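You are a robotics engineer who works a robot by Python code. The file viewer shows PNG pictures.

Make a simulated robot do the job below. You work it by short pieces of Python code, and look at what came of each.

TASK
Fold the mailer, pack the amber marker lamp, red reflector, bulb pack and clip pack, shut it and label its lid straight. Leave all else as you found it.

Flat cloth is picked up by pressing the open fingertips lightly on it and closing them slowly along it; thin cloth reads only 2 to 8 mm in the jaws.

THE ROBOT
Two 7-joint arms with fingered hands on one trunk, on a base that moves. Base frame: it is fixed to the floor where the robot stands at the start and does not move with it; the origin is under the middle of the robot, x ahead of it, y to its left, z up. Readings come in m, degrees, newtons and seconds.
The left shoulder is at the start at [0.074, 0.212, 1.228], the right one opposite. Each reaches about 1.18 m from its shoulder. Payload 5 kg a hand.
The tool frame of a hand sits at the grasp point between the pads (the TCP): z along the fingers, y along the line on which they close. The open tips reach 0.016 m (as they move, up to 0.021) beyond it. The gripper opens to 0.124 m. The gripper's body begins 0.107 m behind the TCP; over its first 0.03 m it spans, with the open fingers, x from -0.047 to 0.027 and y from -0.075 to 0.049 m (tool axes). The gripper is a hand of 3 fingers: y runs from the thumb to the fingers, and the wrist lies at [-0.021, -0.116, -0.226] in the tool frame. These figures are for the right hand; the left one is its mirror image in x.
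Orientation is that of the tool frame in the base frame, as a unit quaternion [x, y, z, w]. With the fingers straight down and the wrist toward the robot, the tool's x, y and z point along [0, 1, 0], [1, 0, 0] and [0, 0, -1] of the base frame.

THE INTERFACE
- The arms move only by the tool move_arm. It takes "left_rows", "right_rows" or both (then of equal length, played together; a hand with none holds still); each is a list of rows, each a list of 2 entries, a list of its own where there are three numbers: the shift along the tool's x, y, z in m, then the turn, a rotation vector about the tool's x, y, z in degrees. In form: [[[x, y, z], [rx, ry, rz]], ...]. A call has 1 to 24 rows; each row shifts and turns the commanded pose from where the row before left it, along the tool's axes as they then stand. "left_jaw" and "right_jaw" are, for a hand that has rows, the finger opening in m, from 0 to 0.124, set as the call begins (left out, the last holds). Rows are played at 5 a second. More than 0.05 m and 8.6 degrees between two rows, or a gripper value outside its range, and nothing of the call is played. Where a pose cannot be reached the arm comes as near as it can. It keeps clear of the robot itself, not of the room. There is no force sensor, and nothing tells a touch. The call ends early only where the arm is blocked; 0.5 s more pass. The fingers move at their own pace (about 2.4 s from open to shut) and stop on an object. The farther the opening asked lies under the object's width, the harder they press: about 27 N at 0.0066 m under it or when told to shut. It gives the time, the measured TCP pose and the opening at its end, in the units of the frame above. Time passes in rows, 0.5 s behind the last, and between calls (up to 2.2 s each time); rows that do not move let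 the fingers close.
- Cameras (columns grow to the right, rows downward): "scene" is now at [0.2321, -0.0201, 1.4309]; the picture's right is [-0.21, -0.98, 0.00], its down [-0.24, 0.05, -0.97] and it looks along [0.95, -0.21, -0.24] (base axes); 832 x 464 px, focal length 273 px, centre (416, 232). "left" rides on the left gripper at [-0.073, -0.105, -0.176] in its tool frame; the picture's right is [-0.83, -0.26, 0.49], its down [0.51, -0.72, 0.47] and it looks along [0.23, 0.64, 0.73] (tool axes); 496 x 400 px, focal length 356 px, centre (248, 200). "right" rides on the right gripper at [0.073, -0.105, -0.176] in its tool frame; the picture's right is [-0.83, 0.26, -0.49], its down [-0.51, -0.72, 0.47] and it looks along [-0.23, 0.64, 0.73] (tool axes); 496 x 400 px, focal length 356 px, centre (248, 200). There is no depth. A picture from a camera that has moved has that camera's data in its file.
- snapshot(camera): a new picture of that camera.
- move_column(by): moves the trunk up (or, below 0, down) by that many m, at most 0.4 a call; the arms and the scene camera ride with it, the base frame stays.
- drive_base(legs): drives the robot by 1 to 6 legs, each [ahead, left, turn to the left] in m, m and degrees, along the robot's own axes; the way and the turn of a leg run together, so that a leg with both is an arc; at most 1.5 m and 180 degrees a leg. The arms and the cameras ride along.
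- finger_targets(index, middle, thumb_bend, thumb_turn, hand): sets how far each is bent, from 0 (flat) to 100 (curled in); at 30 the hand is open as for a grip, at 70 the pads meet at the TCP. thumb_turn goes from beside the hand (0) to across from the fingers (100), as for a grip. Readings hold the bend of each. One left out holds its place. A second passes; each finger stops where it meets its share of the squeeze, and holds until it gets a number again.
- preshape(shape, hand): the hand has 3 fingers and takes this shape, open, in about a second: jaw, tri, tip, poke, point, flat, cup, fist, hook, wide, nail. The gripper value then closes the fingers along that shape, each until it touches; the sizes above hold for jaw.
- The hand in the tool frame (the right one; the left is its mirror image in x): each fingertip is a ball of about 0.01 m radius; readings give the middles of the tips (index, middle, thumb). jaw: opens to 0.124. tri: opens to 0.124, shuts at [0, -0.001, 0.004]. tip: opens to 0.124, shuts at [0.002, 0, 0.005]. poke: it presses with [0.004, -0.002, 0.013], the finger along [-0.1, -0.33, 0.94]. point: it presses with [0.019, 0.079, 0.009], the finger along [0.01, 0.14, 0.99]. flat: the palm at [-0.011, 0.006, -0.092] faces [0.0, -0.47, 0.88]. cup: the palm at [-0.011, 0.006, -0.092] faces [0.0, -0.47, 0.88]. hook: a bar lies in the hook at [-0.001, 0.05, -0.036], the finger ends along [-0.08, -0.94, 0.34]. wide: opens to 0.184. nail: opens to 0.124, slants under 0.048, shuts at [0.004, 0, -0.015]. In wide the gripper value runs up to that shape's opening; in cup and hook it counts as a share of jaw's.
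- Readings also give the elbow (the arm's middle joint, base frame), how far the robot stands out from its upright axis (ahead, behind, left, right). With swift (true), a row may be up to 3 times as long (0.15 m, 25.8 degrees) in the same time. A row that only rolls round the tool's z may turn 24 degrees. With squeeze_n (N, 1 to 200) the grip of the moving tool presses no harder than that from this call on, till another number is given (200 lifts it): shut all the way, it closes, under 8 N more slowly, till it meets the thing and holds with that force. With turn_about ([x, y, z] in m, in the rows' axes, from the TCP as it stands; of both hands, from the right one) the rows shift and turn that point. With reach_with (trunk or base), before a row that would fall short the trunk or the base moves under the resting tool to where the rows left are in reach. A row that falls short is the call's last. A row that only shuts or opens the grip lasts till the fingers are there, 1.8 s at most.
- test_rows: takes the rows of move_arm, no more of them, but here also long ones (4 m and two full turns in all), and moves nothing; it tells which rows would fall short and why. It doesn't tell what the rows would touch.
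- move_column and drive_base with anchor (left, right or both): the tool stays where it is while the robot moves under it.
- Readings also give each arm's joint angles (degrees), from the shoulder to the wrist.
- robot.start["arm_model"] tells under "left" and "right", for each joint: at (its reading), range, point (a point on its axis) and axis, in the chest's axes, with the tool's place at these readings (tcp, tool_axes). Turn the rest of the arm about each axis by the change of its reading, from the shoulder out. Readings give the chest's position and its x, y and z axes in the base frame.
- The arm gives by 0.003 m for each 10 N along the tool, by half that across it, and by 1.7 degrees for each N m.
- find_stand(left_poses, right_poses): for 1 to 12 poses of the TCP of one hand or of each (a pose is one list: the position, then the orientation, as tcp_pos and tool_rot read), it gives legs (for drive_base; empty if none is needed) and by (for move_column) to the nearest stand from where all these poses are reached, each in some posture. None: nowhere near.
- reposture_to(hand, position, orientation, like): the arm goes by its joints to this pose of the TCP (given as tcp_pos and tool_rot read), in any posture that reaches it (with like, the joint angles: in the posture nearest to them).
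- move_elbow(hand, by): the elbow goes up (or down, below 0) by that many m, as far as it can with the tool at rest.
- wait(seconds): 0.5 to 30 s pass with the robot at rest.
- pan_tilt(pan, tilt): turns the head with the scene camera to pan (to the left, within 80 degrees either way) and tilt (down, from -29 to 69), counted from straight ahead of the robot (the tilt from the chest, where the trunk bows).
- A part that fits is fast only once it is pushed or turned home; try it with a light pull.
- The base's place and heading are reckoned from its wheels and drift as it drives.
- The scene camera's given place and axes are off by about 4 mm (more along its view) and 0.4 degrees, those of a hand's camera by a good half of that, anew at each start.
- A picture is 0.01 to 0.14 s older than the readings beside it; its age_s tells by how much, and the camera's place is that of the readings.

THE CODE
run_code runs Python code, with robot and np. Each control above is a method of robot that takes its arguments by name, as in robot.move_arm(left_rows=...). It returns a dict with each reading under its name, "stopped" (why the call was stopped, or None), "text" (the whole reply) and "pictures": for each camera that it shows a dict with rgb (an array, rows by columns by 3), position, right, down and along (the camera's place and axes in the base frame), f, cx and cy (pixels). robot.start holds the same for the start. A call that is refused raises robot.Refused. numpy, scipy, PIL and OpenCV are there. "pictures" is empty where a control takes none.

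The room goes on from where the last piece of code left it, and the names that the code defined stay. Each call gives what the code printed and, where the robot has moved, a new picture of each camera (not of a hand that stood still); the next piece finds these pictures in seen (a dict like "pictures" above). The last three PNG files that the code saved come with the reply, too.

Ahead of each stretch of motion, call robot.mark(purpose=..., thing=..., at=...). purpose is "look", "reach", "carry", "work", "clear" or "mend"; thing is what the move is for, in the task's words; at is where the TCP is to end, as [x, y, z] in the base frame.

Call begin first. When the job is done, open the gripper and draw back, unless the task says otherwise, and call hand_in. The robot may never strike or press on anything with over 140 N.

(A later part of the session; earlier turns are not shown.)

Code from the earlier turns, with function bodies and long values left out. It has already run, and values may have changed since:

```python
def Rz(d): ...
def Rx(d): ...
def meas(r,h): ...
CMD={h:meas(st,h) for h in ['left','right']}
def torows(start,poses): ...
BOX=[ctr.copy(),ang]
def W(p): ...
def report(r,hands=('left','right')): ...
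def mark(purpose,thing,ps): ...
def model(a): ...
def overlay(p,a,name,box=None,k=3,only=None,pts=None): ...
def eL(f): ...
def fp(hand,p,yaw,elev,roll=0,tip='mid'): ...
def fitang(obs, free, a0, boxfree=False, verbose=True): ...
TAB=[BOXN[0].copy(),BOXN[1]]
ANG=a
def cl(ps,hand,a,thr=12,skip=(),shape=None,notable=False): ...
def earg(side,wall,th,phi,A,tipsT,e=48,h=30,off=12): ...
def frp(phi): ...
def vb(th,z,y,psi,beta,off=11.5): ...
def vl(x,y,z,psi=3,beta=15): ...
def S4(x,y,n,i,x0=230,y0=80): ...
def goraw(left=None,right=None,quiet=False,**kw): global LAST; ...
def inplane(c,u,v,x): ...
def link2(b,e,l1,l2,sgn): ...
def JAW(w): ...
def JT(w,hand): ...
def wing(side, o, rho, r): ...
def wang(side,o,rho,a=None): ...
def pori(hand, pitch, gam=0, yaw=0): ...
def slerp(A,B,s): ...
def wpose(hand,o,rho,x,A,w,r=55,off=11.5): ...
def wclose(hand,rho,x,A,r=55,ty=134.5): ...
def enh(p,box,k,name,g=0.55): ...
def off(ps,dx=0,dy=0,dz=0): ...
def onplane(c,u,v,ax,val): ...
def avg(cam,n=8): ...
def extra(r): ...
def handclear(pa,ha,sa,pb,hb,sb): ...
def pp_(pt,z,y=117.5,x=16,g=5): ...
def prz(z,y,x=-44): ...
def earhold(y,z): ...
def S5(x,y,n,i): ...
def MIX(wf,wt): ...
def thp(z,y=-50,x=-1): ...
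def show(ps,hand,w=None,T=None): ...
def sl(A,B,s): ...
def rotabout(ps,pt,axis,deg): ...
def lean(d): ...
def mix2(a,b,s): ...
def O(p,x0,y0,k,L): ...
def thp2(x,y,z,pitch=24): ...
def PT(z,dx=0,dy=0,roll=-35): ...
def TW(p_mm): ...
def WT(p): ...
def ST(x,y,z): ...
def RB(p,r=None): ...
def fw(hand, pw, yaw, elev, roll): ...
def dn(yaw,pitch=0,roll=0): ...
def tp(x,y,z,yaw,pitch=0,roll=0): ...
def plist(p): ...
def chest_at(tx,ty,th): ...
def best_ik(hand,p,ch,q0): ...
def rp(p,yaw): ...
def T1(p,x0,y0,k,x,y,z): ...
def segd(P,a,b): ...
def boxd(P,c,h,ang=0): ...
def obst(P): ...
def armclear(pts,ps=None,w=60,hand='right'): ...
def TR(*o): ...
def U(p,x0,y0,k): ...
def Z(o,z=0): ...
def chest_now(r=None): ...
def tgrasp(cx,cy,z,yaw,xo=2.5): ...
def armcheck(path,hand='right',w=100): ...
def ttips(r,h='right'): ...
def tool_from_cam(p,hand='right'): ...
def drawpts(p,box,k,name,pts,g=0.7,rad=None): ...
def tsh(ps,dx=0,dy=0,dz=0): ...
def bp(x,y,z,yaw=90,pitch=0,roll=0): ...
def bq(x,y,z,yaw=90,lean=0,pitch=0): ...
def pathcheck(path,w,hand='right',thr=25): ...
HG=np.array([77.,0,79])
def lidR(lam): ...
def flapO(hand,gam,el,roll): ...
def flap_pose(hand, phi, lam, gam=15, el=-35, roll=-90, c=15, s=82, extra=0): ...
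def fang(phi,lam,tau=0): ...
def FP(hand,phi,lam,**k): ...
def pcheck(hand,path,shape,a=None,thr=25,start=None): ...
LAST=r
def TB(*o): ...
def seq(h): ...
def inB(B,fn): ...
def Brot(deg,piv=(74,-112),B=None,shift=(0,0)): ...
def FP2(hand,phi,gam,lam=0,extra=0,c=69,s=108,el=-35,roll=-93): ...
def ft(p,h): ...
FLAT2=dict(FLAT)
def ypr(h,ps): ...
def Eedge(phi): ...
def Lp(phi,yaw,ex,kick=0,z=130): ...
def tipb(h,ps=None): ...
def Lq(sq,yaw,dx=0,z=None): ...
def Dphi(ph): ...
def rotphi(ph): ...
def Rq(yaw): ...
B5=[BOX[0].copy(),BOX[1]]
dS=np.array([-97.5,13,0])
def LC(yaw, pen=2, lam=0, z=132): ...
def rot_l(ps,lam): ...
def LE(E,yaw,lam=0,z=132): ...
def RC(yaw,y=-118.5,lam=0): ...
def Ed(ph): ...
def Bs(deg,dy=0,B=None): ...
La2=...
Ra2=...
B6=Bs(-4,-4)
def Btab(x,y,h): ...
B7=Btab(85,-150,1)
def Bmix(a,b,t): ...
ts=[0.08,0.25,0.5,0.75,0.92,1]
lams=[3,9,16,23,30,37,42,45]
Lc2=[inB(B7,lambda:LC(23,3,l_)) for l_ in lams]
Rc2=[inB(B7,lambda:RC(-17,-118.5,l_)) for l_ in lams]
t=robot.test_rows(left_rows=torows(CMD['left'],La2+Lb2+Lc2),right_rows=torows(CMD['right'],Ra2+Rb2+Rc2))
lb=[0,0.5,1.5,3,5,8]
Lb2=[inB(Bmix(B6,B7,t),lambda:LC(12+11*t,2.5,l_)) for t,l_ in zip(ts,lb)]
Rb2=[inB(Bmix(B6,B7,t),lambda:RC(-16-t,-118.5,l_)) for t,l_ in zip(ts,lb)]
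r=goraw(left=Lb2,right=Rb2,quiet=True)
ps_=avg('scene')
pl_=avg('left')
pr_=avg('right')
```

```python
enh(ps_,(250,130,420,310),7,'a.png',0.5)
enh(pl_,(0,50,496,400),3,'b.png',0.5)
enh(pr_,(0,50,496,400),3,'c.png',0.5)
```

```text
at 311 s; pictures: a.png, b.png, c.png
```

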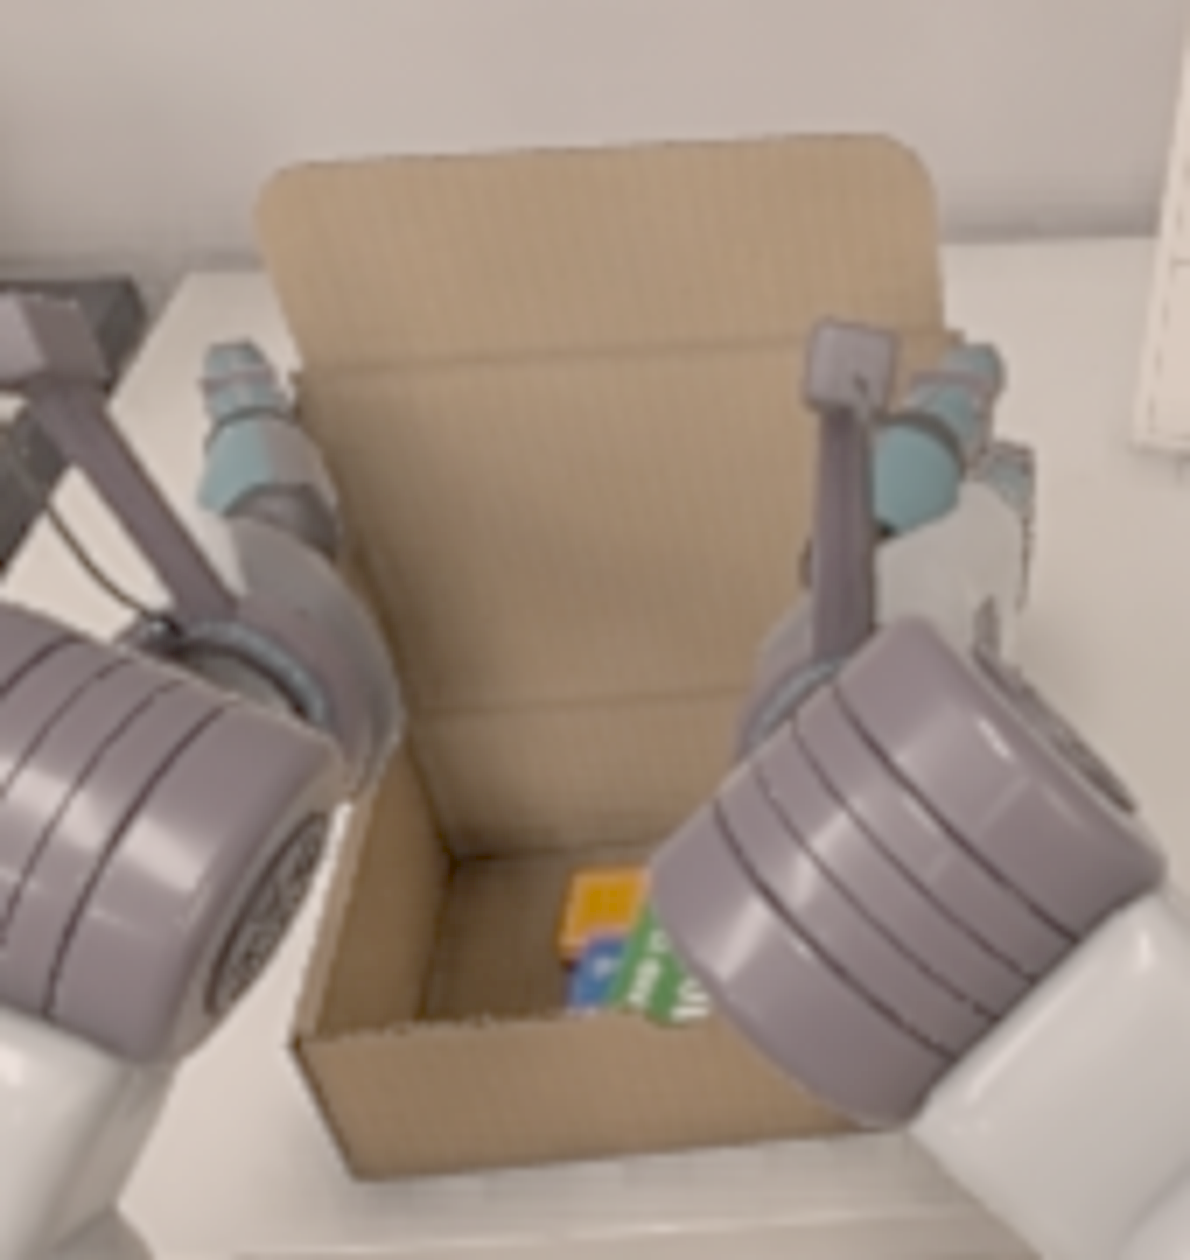

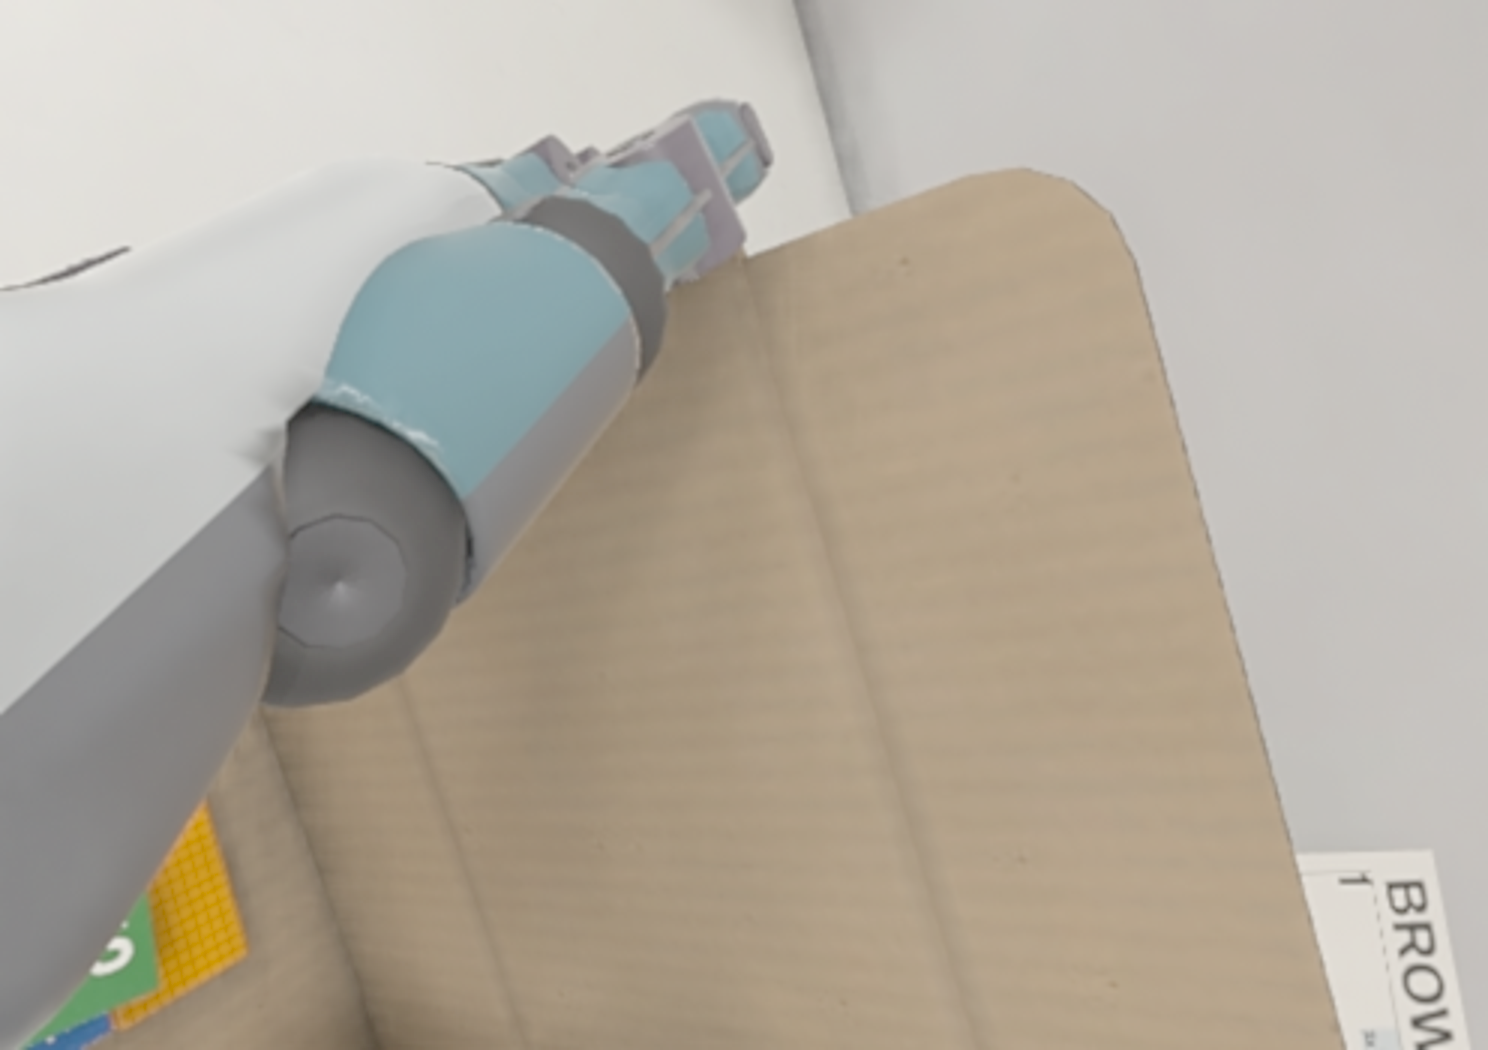

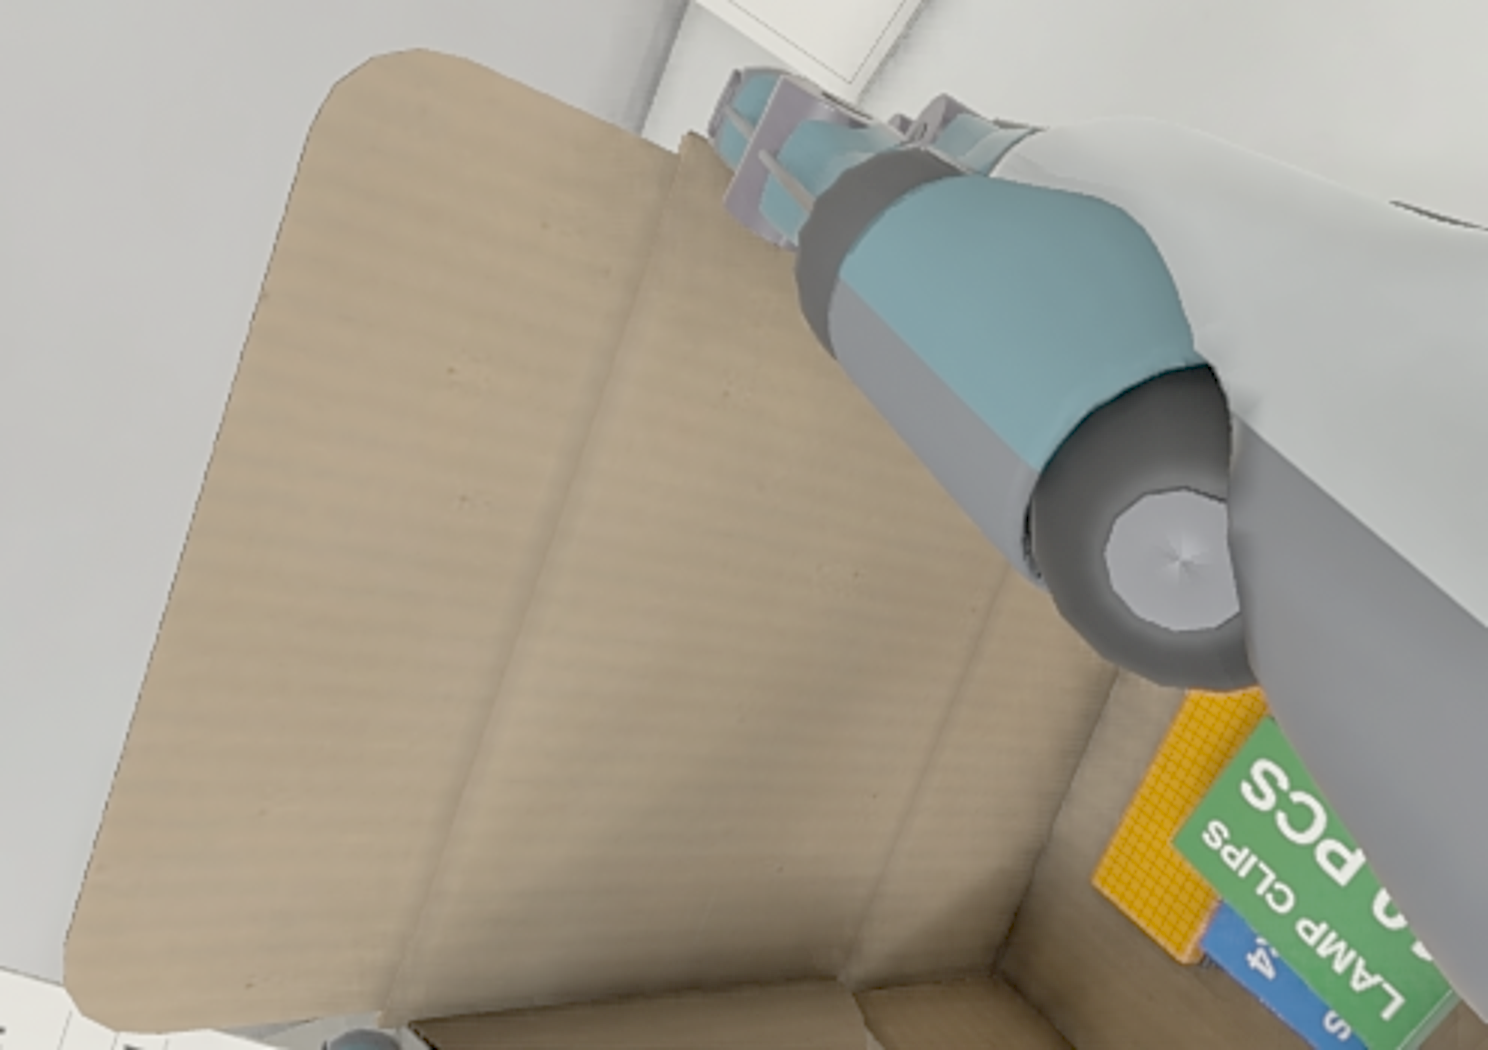

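```python
obs=O(ps_,250,130,7,[(358,1180,'front',0),(294,1042,'front',1),(293,373,'lid',1),(963,332,'lid',2)])
obs+=O(pr_,0,50,3,[(690,132,'lid',2),(378,1026,'lid',1),(840,980,'lid',0)])
obs+=O(pl_,0,50,3,[(742,246,'lid',1)])
a_,b_=fitang(obs,['lid'],dict(ANG),True)
BOX[:]=b_;ANG.update(a_);B8=[BOX[0].copy(),BOX[1]]
print(WT(BOX[0]).round(1),BOX[1]-TAB[1])
overlay(ps_,ANG,'a.png',(250,130,420,310),7)
im=None
for dl,nm in ((90,'b.png'),(105,'c.png')): overlay(pr_,dict(ANG,dL=dl),nm,(100,330,380,400),5,only=['dL','lid','iL'])
report(LAST)
print(cl(meas(LAST,'left'),'left',ANG,15,shape=FLAT2),cl(meas(LAST,'right'),'right',ANG,15,shape=FLAT2))
```

```text
{'lid': np.float64(-0.7), 'dx': np.float64(-10.9), 'dy': np.float64(-6.7), 'rot': np.float64(1.1)} res [ 1.8  1.5  1.3  1.1  0.3  0.6  1.2  0.6  1.6 -4.4 -1.5  1.3  0.1 -0.9  1.3 -5.3]
[  74.2 -156.9    0. ] 2.059998198545168
t 310.7 stopped None
left tcp [ 66.7  27.4 205.5] err [ 0.9  3.  -0.6] [-0.2  0.2  0.4] w 0.0 flat [0.0, 0.0, 32.0, 0.0]
   tips [[116.1, 135.7, 170.8], [116.4, 127.6, 139.0], [82.7, 126.5, 227.2]] tool [[-0.0165, 0.119, -0.0306], [0.0136, 0.1278, -0.0207], [-0.0509, 0.0689, -0.0567]]
   q [42.5, 26.0, -12.8, 128.9, 4.4, -71.5, 134.5] elb [0.4125, 0.4395, 0.8162]
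right tcp [ 28.9 -13.  204.3] err [ 0.2 -2.2 -0.7] [-0.4 -0.4 -0.4] w 0.0 flat [0.0, 0.0, 70.0, 0.0]
   tips [[84.6, -118.6, 170.8], [84.3, -117.1, 136.6], [50.6, -111.2, 227.4]] tool [[0.0158, 0.119, -0.031], [-0.015, 0.1328, -0.025], [0.0505, 0.069, -0.0577]]
   q [57.8, 9.0, -45.7, 120.3, -8.7, -77.2, 142.0] elb [0.5882, -0.2231, 0.8257]
[(-6, 'palmA', 'dL'), (1, 'thumb', 'lid'), (2, 'palmB', 'dL'), (3, 'thumb', 'dL'), (4, 'mid', 'dL'), (6, 'mid', 'lid')] [(-4, 'mid', 'dR'), (-4, 'mid', 'lid'), (-3, 'idx', 'dR'), (-3, 'idx', 'lid'), (4, 'thumb', 'dR'), (8, 'palmB', 'dR')]
at 311 s; pictures: a.png, b.png, c.png
```

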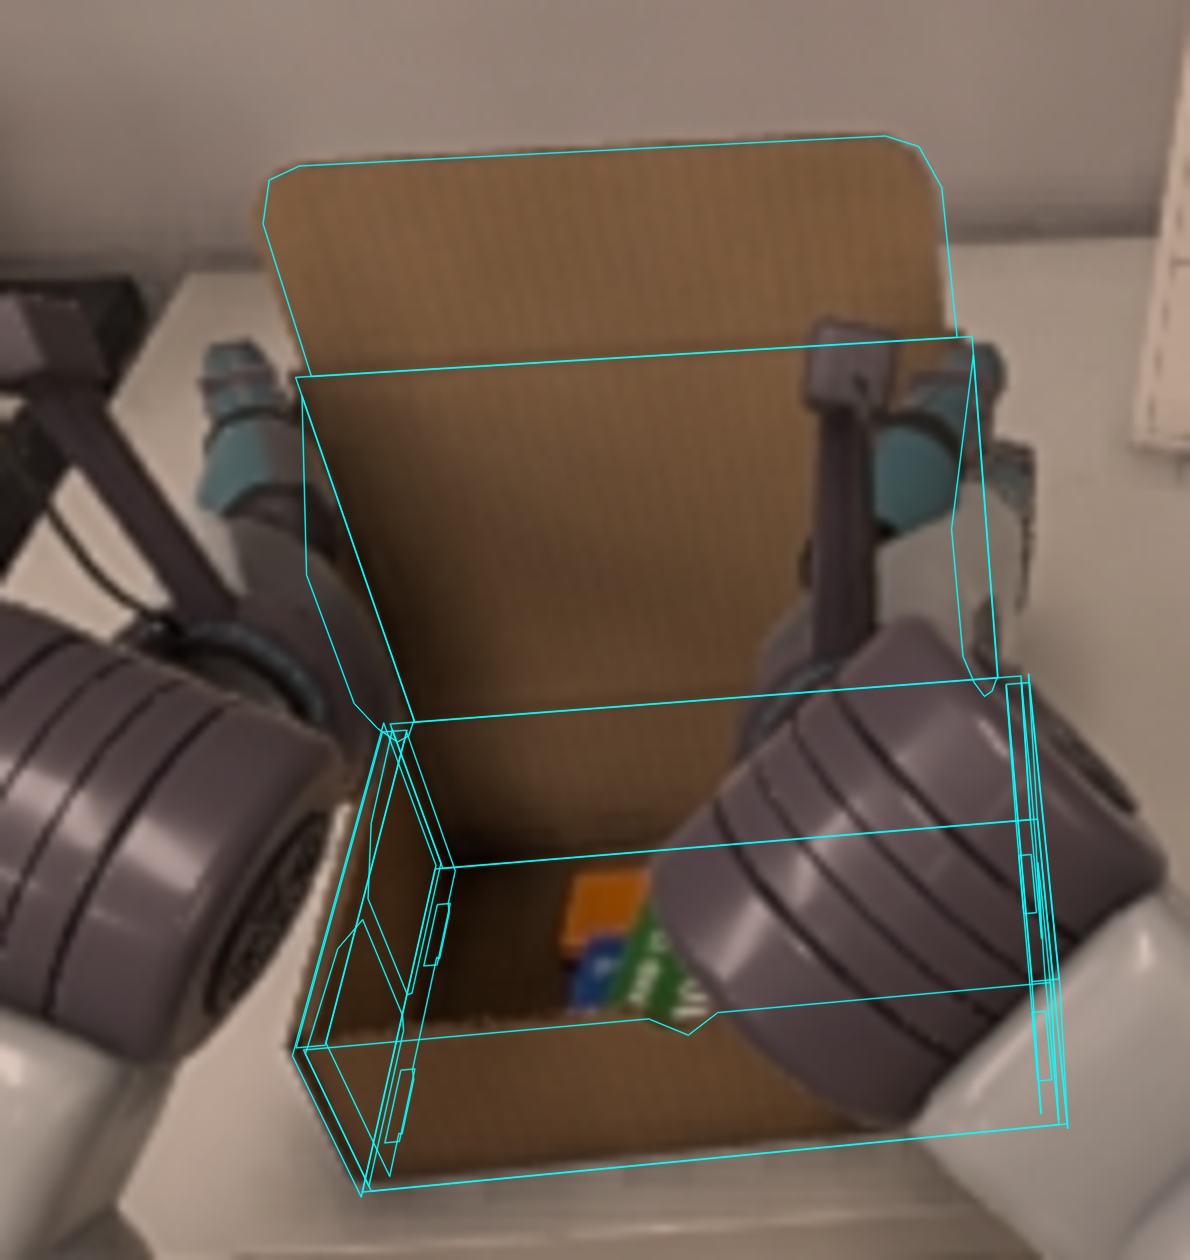

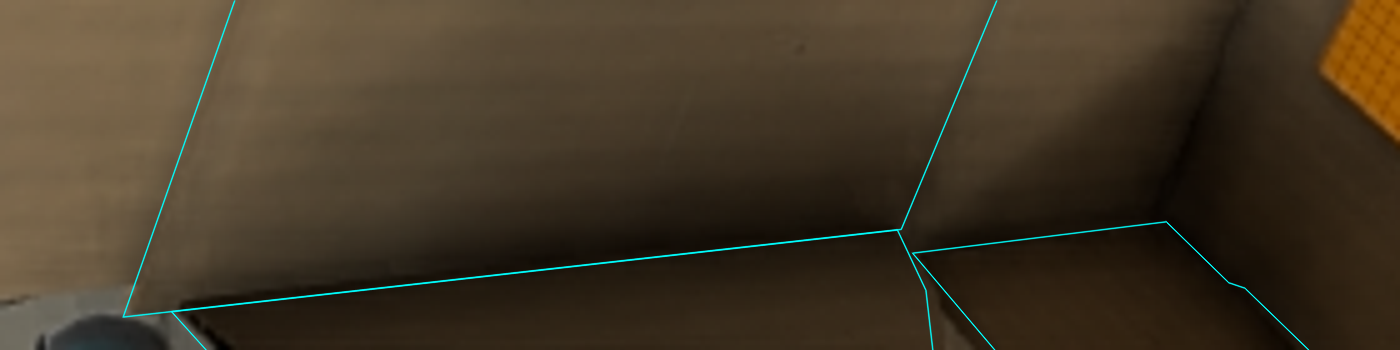

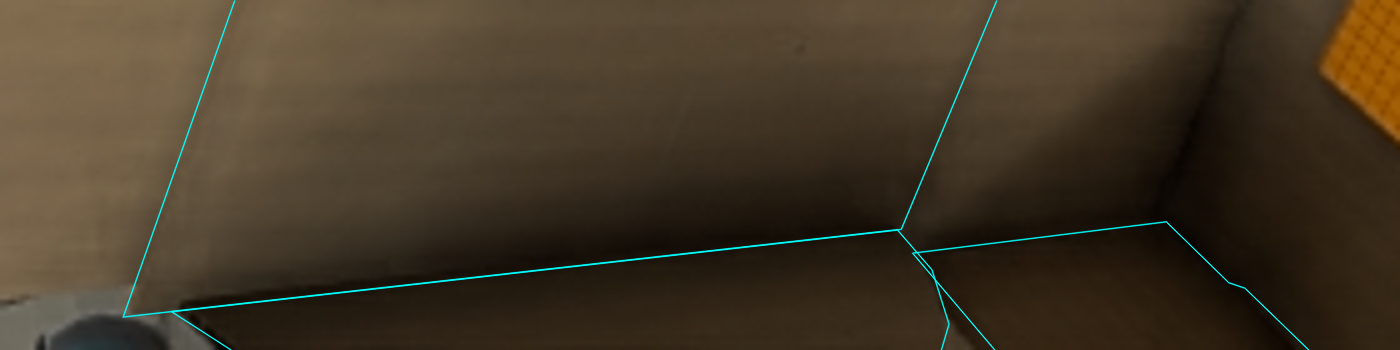

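```python
def rotY(ps,pt,deg):
    c=W(np.array(pt)/1000);R=Rz(BOX[1])@lidR(deg)@Rz(-BOX[1]);return (c+R@(ps[0]-c),R@ps[1])
def rotX(ps,pt,deg):
    c=W(np.array(pt)/1000);R=Rz(BOX[1])@Rx(deg)@Rz(-BOX[1]);return (c+R@(ps[0]-c),R@ps[1])
def bsh(ps,d): return (ps[0]+Rz(BOX[1])@np.array(d)/1000,ps[1])
L0=CMD['left'];R0=CMD['right']
def swing(h,lam,k,back,dn):
    if h=='left': p=bsh(rotX(L0,[78,113,225],-3.5*k),[0,-3.5*k,-dn])
    else: p=bsh(R0,[0,2.5*k,-dn])
    return rot_l(rotY(p,[78,0,175],-back),lam)
SW=[(0,0.6,1.5,0.5),(1,1,3,2.5),(5,1,4,4),(11,1,5,4),(18,1,6,4),(25,1,7,4),(32,1,8,4),(38,1,8.5,4),(42,1,9,4)]
Ls=[swing('left',*x) for x in SW];Rs=[swing('right',*x) for x in SW]
for pL,pR,x in zip(Ls,Rs,SW):
    l_=x[0];print(l_,cl(pL,'left',fang(97,l_),12,shape=FLAT2),cl(pR,'right',fang(97,l_),12,skip=('dR',),shape=FLAT2),handclear(pL,'left',FLAT2,pR,'right',FLAT2)[0])
t=robot.test_rows(left_rows=torows(CMD['left'],Ls),right_rows=torows(CMD['right'],Rs));print(t['text'])
for h,P_ in (('left',Ls),('right',Rs)):
    q=np.array(LAST[h+'_joint angles'])
    for p in P_:
        q,e,pts=best_ik(h,p,chest_now(),q)
    print(h,q.round(),round(e,4),'elb',WT(pts[3]).round(),'wr',WT(pts[5]).round(),armclear(pts))
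    print(np.abs(np.array(torows(CMD[h],P_))).max(0))
for l_ in (20,25,30,35,42): print(l_,np.round(model(fang(97,l_))['dL'][:5]).tolist())
```

```text
0 [(-12, 'palmA', 'dL'), (-4, 'thumb', 'lid'), (-3, 'mid', 'dL'), (-3, 'palmB', 'dL'), (-1, 'mid', 'lid'), (-1, 'thumb', 'dL')] [(-8, 'mid', 'lid'), (-7, 'idx', 'lid')] (61, 'wrist', 'wrist')
1 [(-15, 'palmA', 'dL'), (-6, 'thumb', 'lid'), (-5, 'mid', 'dL'), (-5, 'palmB', 'dL'), (-4, 'mid', 'lid'), (-4, 'thumb', 'dL')] [(-8, 'idx', 'lid'), (-7, 'mid', 'lid'), (11, 'thumb', 'lid'), (11, 'thumb', 'tuck')] (60, 'wrist', 'wrist')
5 [(-15, 'palmA', 'dL'), (-6, 'thumb', 'lid'), (-5, 'mid', 'dL'), (-5, 'palmB', 'dL'), (-5, 'thumb', 'dL'), (-4, 'mid', 'lid')] [(-8, 'idx', 'lid'), (-6, 'mid', 'lid'), (10, 'thumb', 'lid'), (11, 'thumb', 'tuck')] (60, 'wrist', 'wrist')
11 [(-15, 'palmA', 'dL'), (-6, 'thumb', 'lid'), (-5, 'mid', 'dL'), (-5, 'palmB', 'dL'), (-5, 'thumb', 'dL'), (-4, 'mid', 'lid')] [(-8, 'idx', 'lid'), (-7, 'mid', 'lid'), (9, 'thumb', 'lid'), (10, 'thumb', 'tuck')] (60, 'wrist', 'wrist')
18 [(-15, 'palmA', 'dL'), (-6, 'thumb', 'lid'), (-5, 'mid', 'dL'), (-5, 'palmB', 'dL'), (-5, 'thumb', 'dL'), (-3, 'mid', 'lid')] [(-9, 'idx', 'lid'), (-7, 'mid', 'lid'), (9, 'thumb', 'lid'), (9, 'thumb', 'tuck')] (60, 'wrist', 'wrist')
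25 [(-15, 'palmA', 'dL'), (-6, 'thumb', 'lid'), (-5, 'mid', 'dL'), (-5, 'palmB', 'dL'), (-5, 'thumb', 'dL'), (-3, 'mid', 'lid')] [(-9, 'idx', 'lid'), (-8, 'mid', 'lid'), (8, 'thumb', 'lid'), (8, 'thumb', 'tuck')] (60, 'wrist', 'wrist')
32 [(-15, 'palmA', 'dL'), (-6, 'thumb', 'lid'), (-5, 'mid', 'dL'), (-5, 'thumb', 'dL'), (-4, 'mid', 'lid'), (-4, 'palmB', 'dL')] [(-9, 'idx', 'lid'), (-9, 'mid', 'lid'), (7, 'thumb', 'lid'), (7, 'thumb', 'tuck')] (60, 'wrist', 'wrist')
38 [(-15, 'palmA', 'dL'), (-6, 'thumb', 'lid'), (-5, 'mid', 'dL'), (-5, 'thumb', 'dL'), (-4, 'mid', 'lid'), (-4, 'palmB', 'dL')] [(-9, 'idx', 'lid'), (-9, 'mid', 'lid'), (6, 'thumb', 'lid'), (7, 'thumb', 'tuck')] (60, 'wrist', 'wrist')
42 [(-15, 'palmA', 'dL'), (-6, 'thumb', 'lid'), (-5, 'mid', 'dL'), (-5, 'thumb', 'dL'), (-4, 'mid', 'lid'), (-4, 'palmB', 'dL')] [(-9, 'idx', 'lid'), (-9, 'mid', 'lid'), (6, 'palmA', 'front'), (6, 'thumb', 'lid'), (6, 'thumb', 'tuck')] (60, 'wrist', 'wrist')
every row is in reach
left fingertips at the last pose, as now bent (base frame): [[0.936, 0.366, 0.982], [0.955, 0.362, 0.955], [0.878, 0.35, 1.012]]
right fingertips at the last pose, as now bent (base frame): [[0.959, 0.127, 0.968], [0.976, 0.132, 0.939], [0.899, 0.121, 0.998]]
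left [ 19.  10.  -5. 126. -26. -17. 140.] 0.0 elb [-577.   26.  -62.] wr [-175.  -79.   92.] {}
[[0.00884788 0.00669022 0.01073916]
 [1.90814025 4.02360046 4.0211491 ]]
right [ 39.  14. -50. 115. -63. -40. 172.] 0.0 elb [-470. -579.  -49.] wr [-195. -253.   73.] {}
[[0.01219578 0.00529358 0.00875267]
 [1.35076695 4.00848394 4.25528908]]
20 [[77.0, 110.0, 80.0], [61.0, 108.0, 80.0], [41.0, 106.0, 85.0], [17.0, 104.0, 100.0], [-7.0, 102.0, 118.0]]
25 [[77.0, 110.0, 80.0], [61.0, 108.0, 78.0], [41.0, 106.0, 82.0], [15.0, 104.0, 94.0], [-10.0, 102.0, 110.0]]
30 [[77.0, 110.0, 80.0], [61.0, 108.0, 77.0], [40.0, 106.0, 79.0], [14.0, 104.0, 89.0], [-12.0, 102.0, 103.0]]
35 [[76.0, 110.0, 80.0], [61.0, 108.0, 75.0], [41.0, 106.0, 76.0], [13.0, 104.0, 83.0], [-14.0, 102.0, 95.0]]
42 [[76.0, 110.0, 80.0], [62.0, 108.0, 73.0], [41.0, 106.0, 71.0], [13.0, 104.0, 76.0], [-15.0, 102.0, 83.0]]
at 311 s; pictures: scene
```

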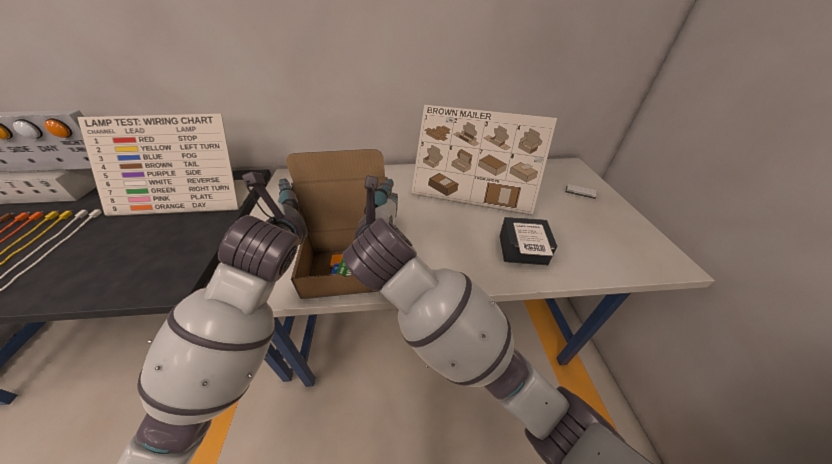

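```python
mark('work','mailer lid',Ls[-1])
r=goraw(left=Ls[:6],right=Rs[:6],quiet=True)
ANG.update(lid=25)
report(r)
ps_=avg('scene');pl_=avg('left');pr_=avg('right')
overlay(ps_,ANG,'a.png',(230,130,430,330),6)
overlay(pl_,ANG,'b.png',None,2)
overlay(pr_,ANG,'c.png',None,2)
```

```text
t 312.6 stopped None
left tcp [ 14.8  21.2 195.1] err [-0.8  1.3  1.5] [-0.3  0.3  0.5] w 0.0 flat [0.0, 0.0, 32.0, 1.0]
   tips [[74.5, 128.6, 171.4], [83.0, 124.4, 138.8], [25.2, 121.4, 215.1]] tool [[-0.017, 0.12, -0.0315], [0.0142, 0.1325, -0.0269], [-0.0509, 0.0689, -0.0567]]
   q [27.6, 21.8, -10.8, 131.1, -12.7, -44.8, 140.1] elb [0.303, 0.4018, 0.7803]
right tcp [-16.1  -9.7 177.7] err [ 1.5 -1.3  1.8] [-0.1 -0.7 -1. ] w 0.119 flat [0.0, 0.0, 70.0, 0.0]
   tips [[47.9, -115.6, 164.4], [57.1, -113.1, 132.6], [-2.2, -107.5, 207.4]] tool [[0.016, 0.1194, -0.0313], [-0.0144, 0.1313, -0.0253], [0.0505, 0.069, -0.0577]]
   q [46.2, 12.7, -49.3, 121.0, -32.4, -55.5, 149.8] elb [0.5005, -0.2574, 0.7857]
at 313 s; pictures: scene, right, left, a.png, b.png, c.png
```

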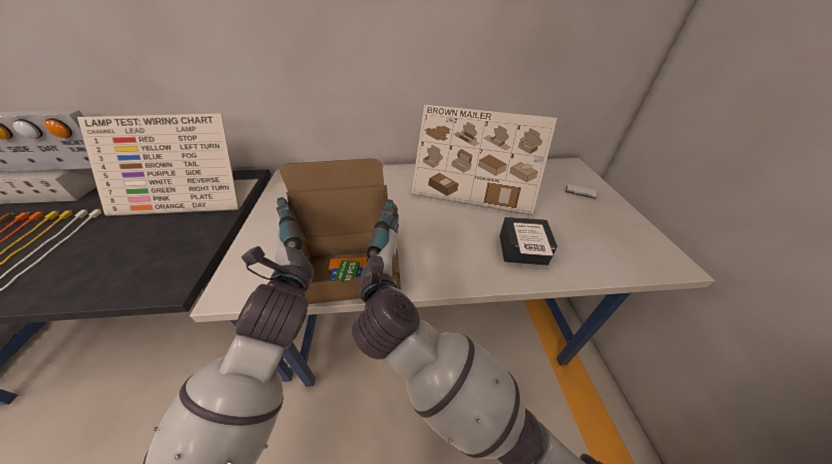

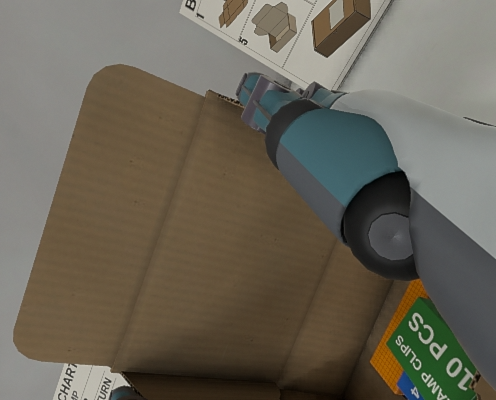

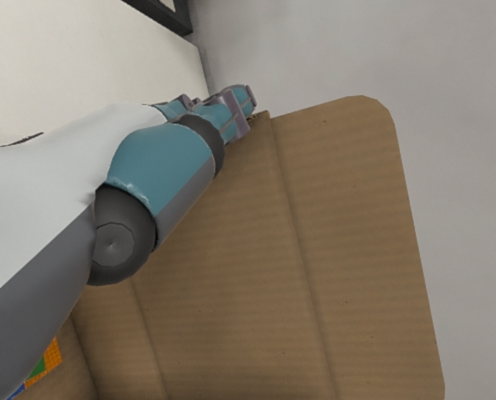

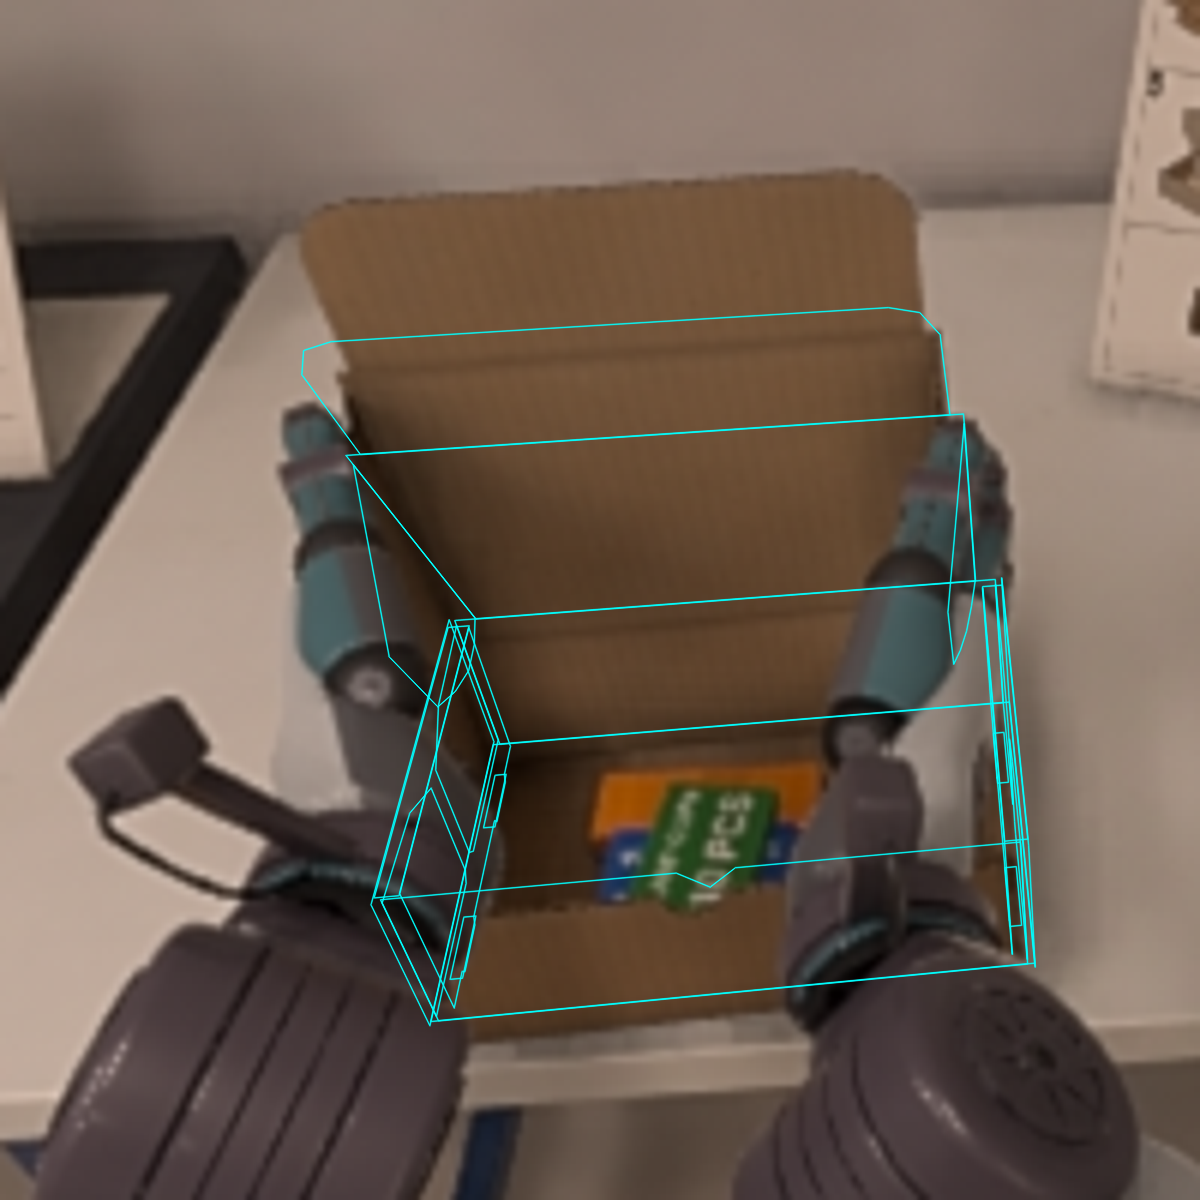

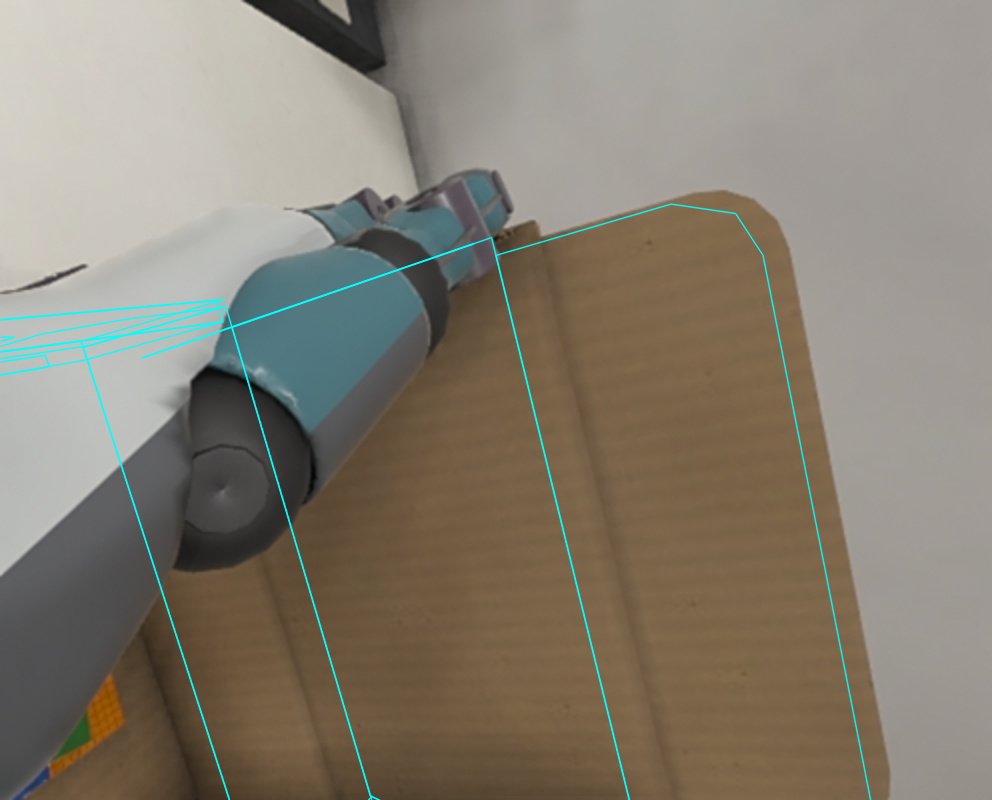

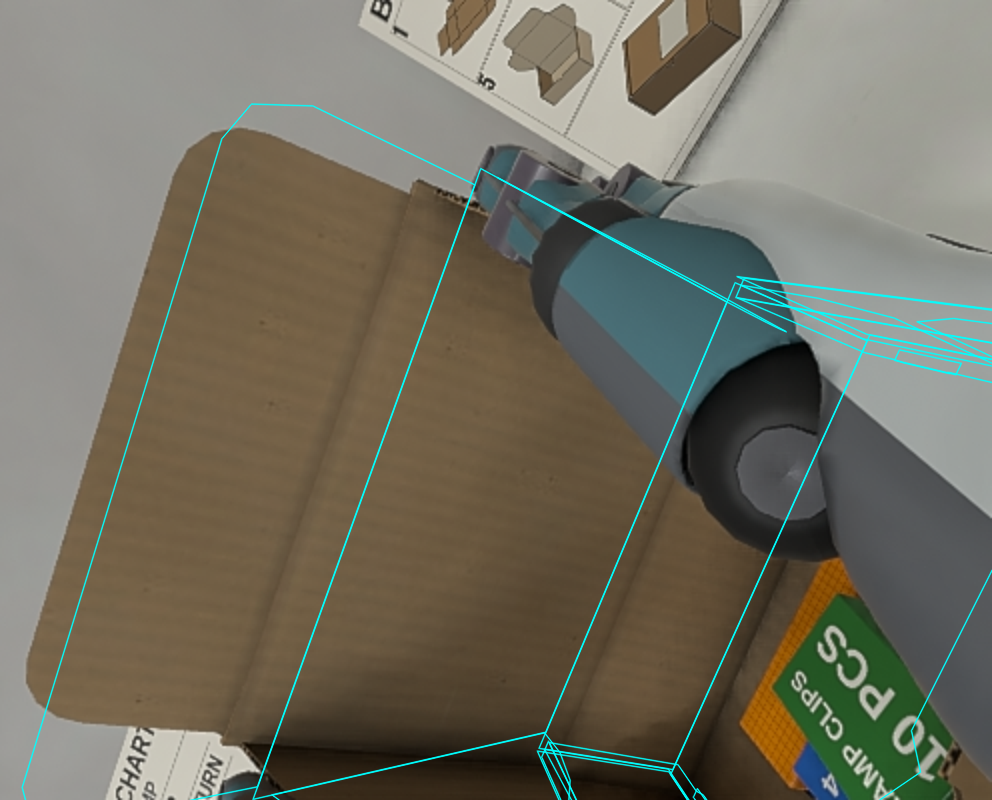

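```python
enh(ps_,(250,140,420,320),7,'a.png',0.5)
enh(pl_,(0,50,496,400),3,'b.png',0.5)
enh(pr_,(0,50,496,400),3,'c.png',0.5)
```

```text
at 313 s; pictures: a.png, b.png, c.png
```

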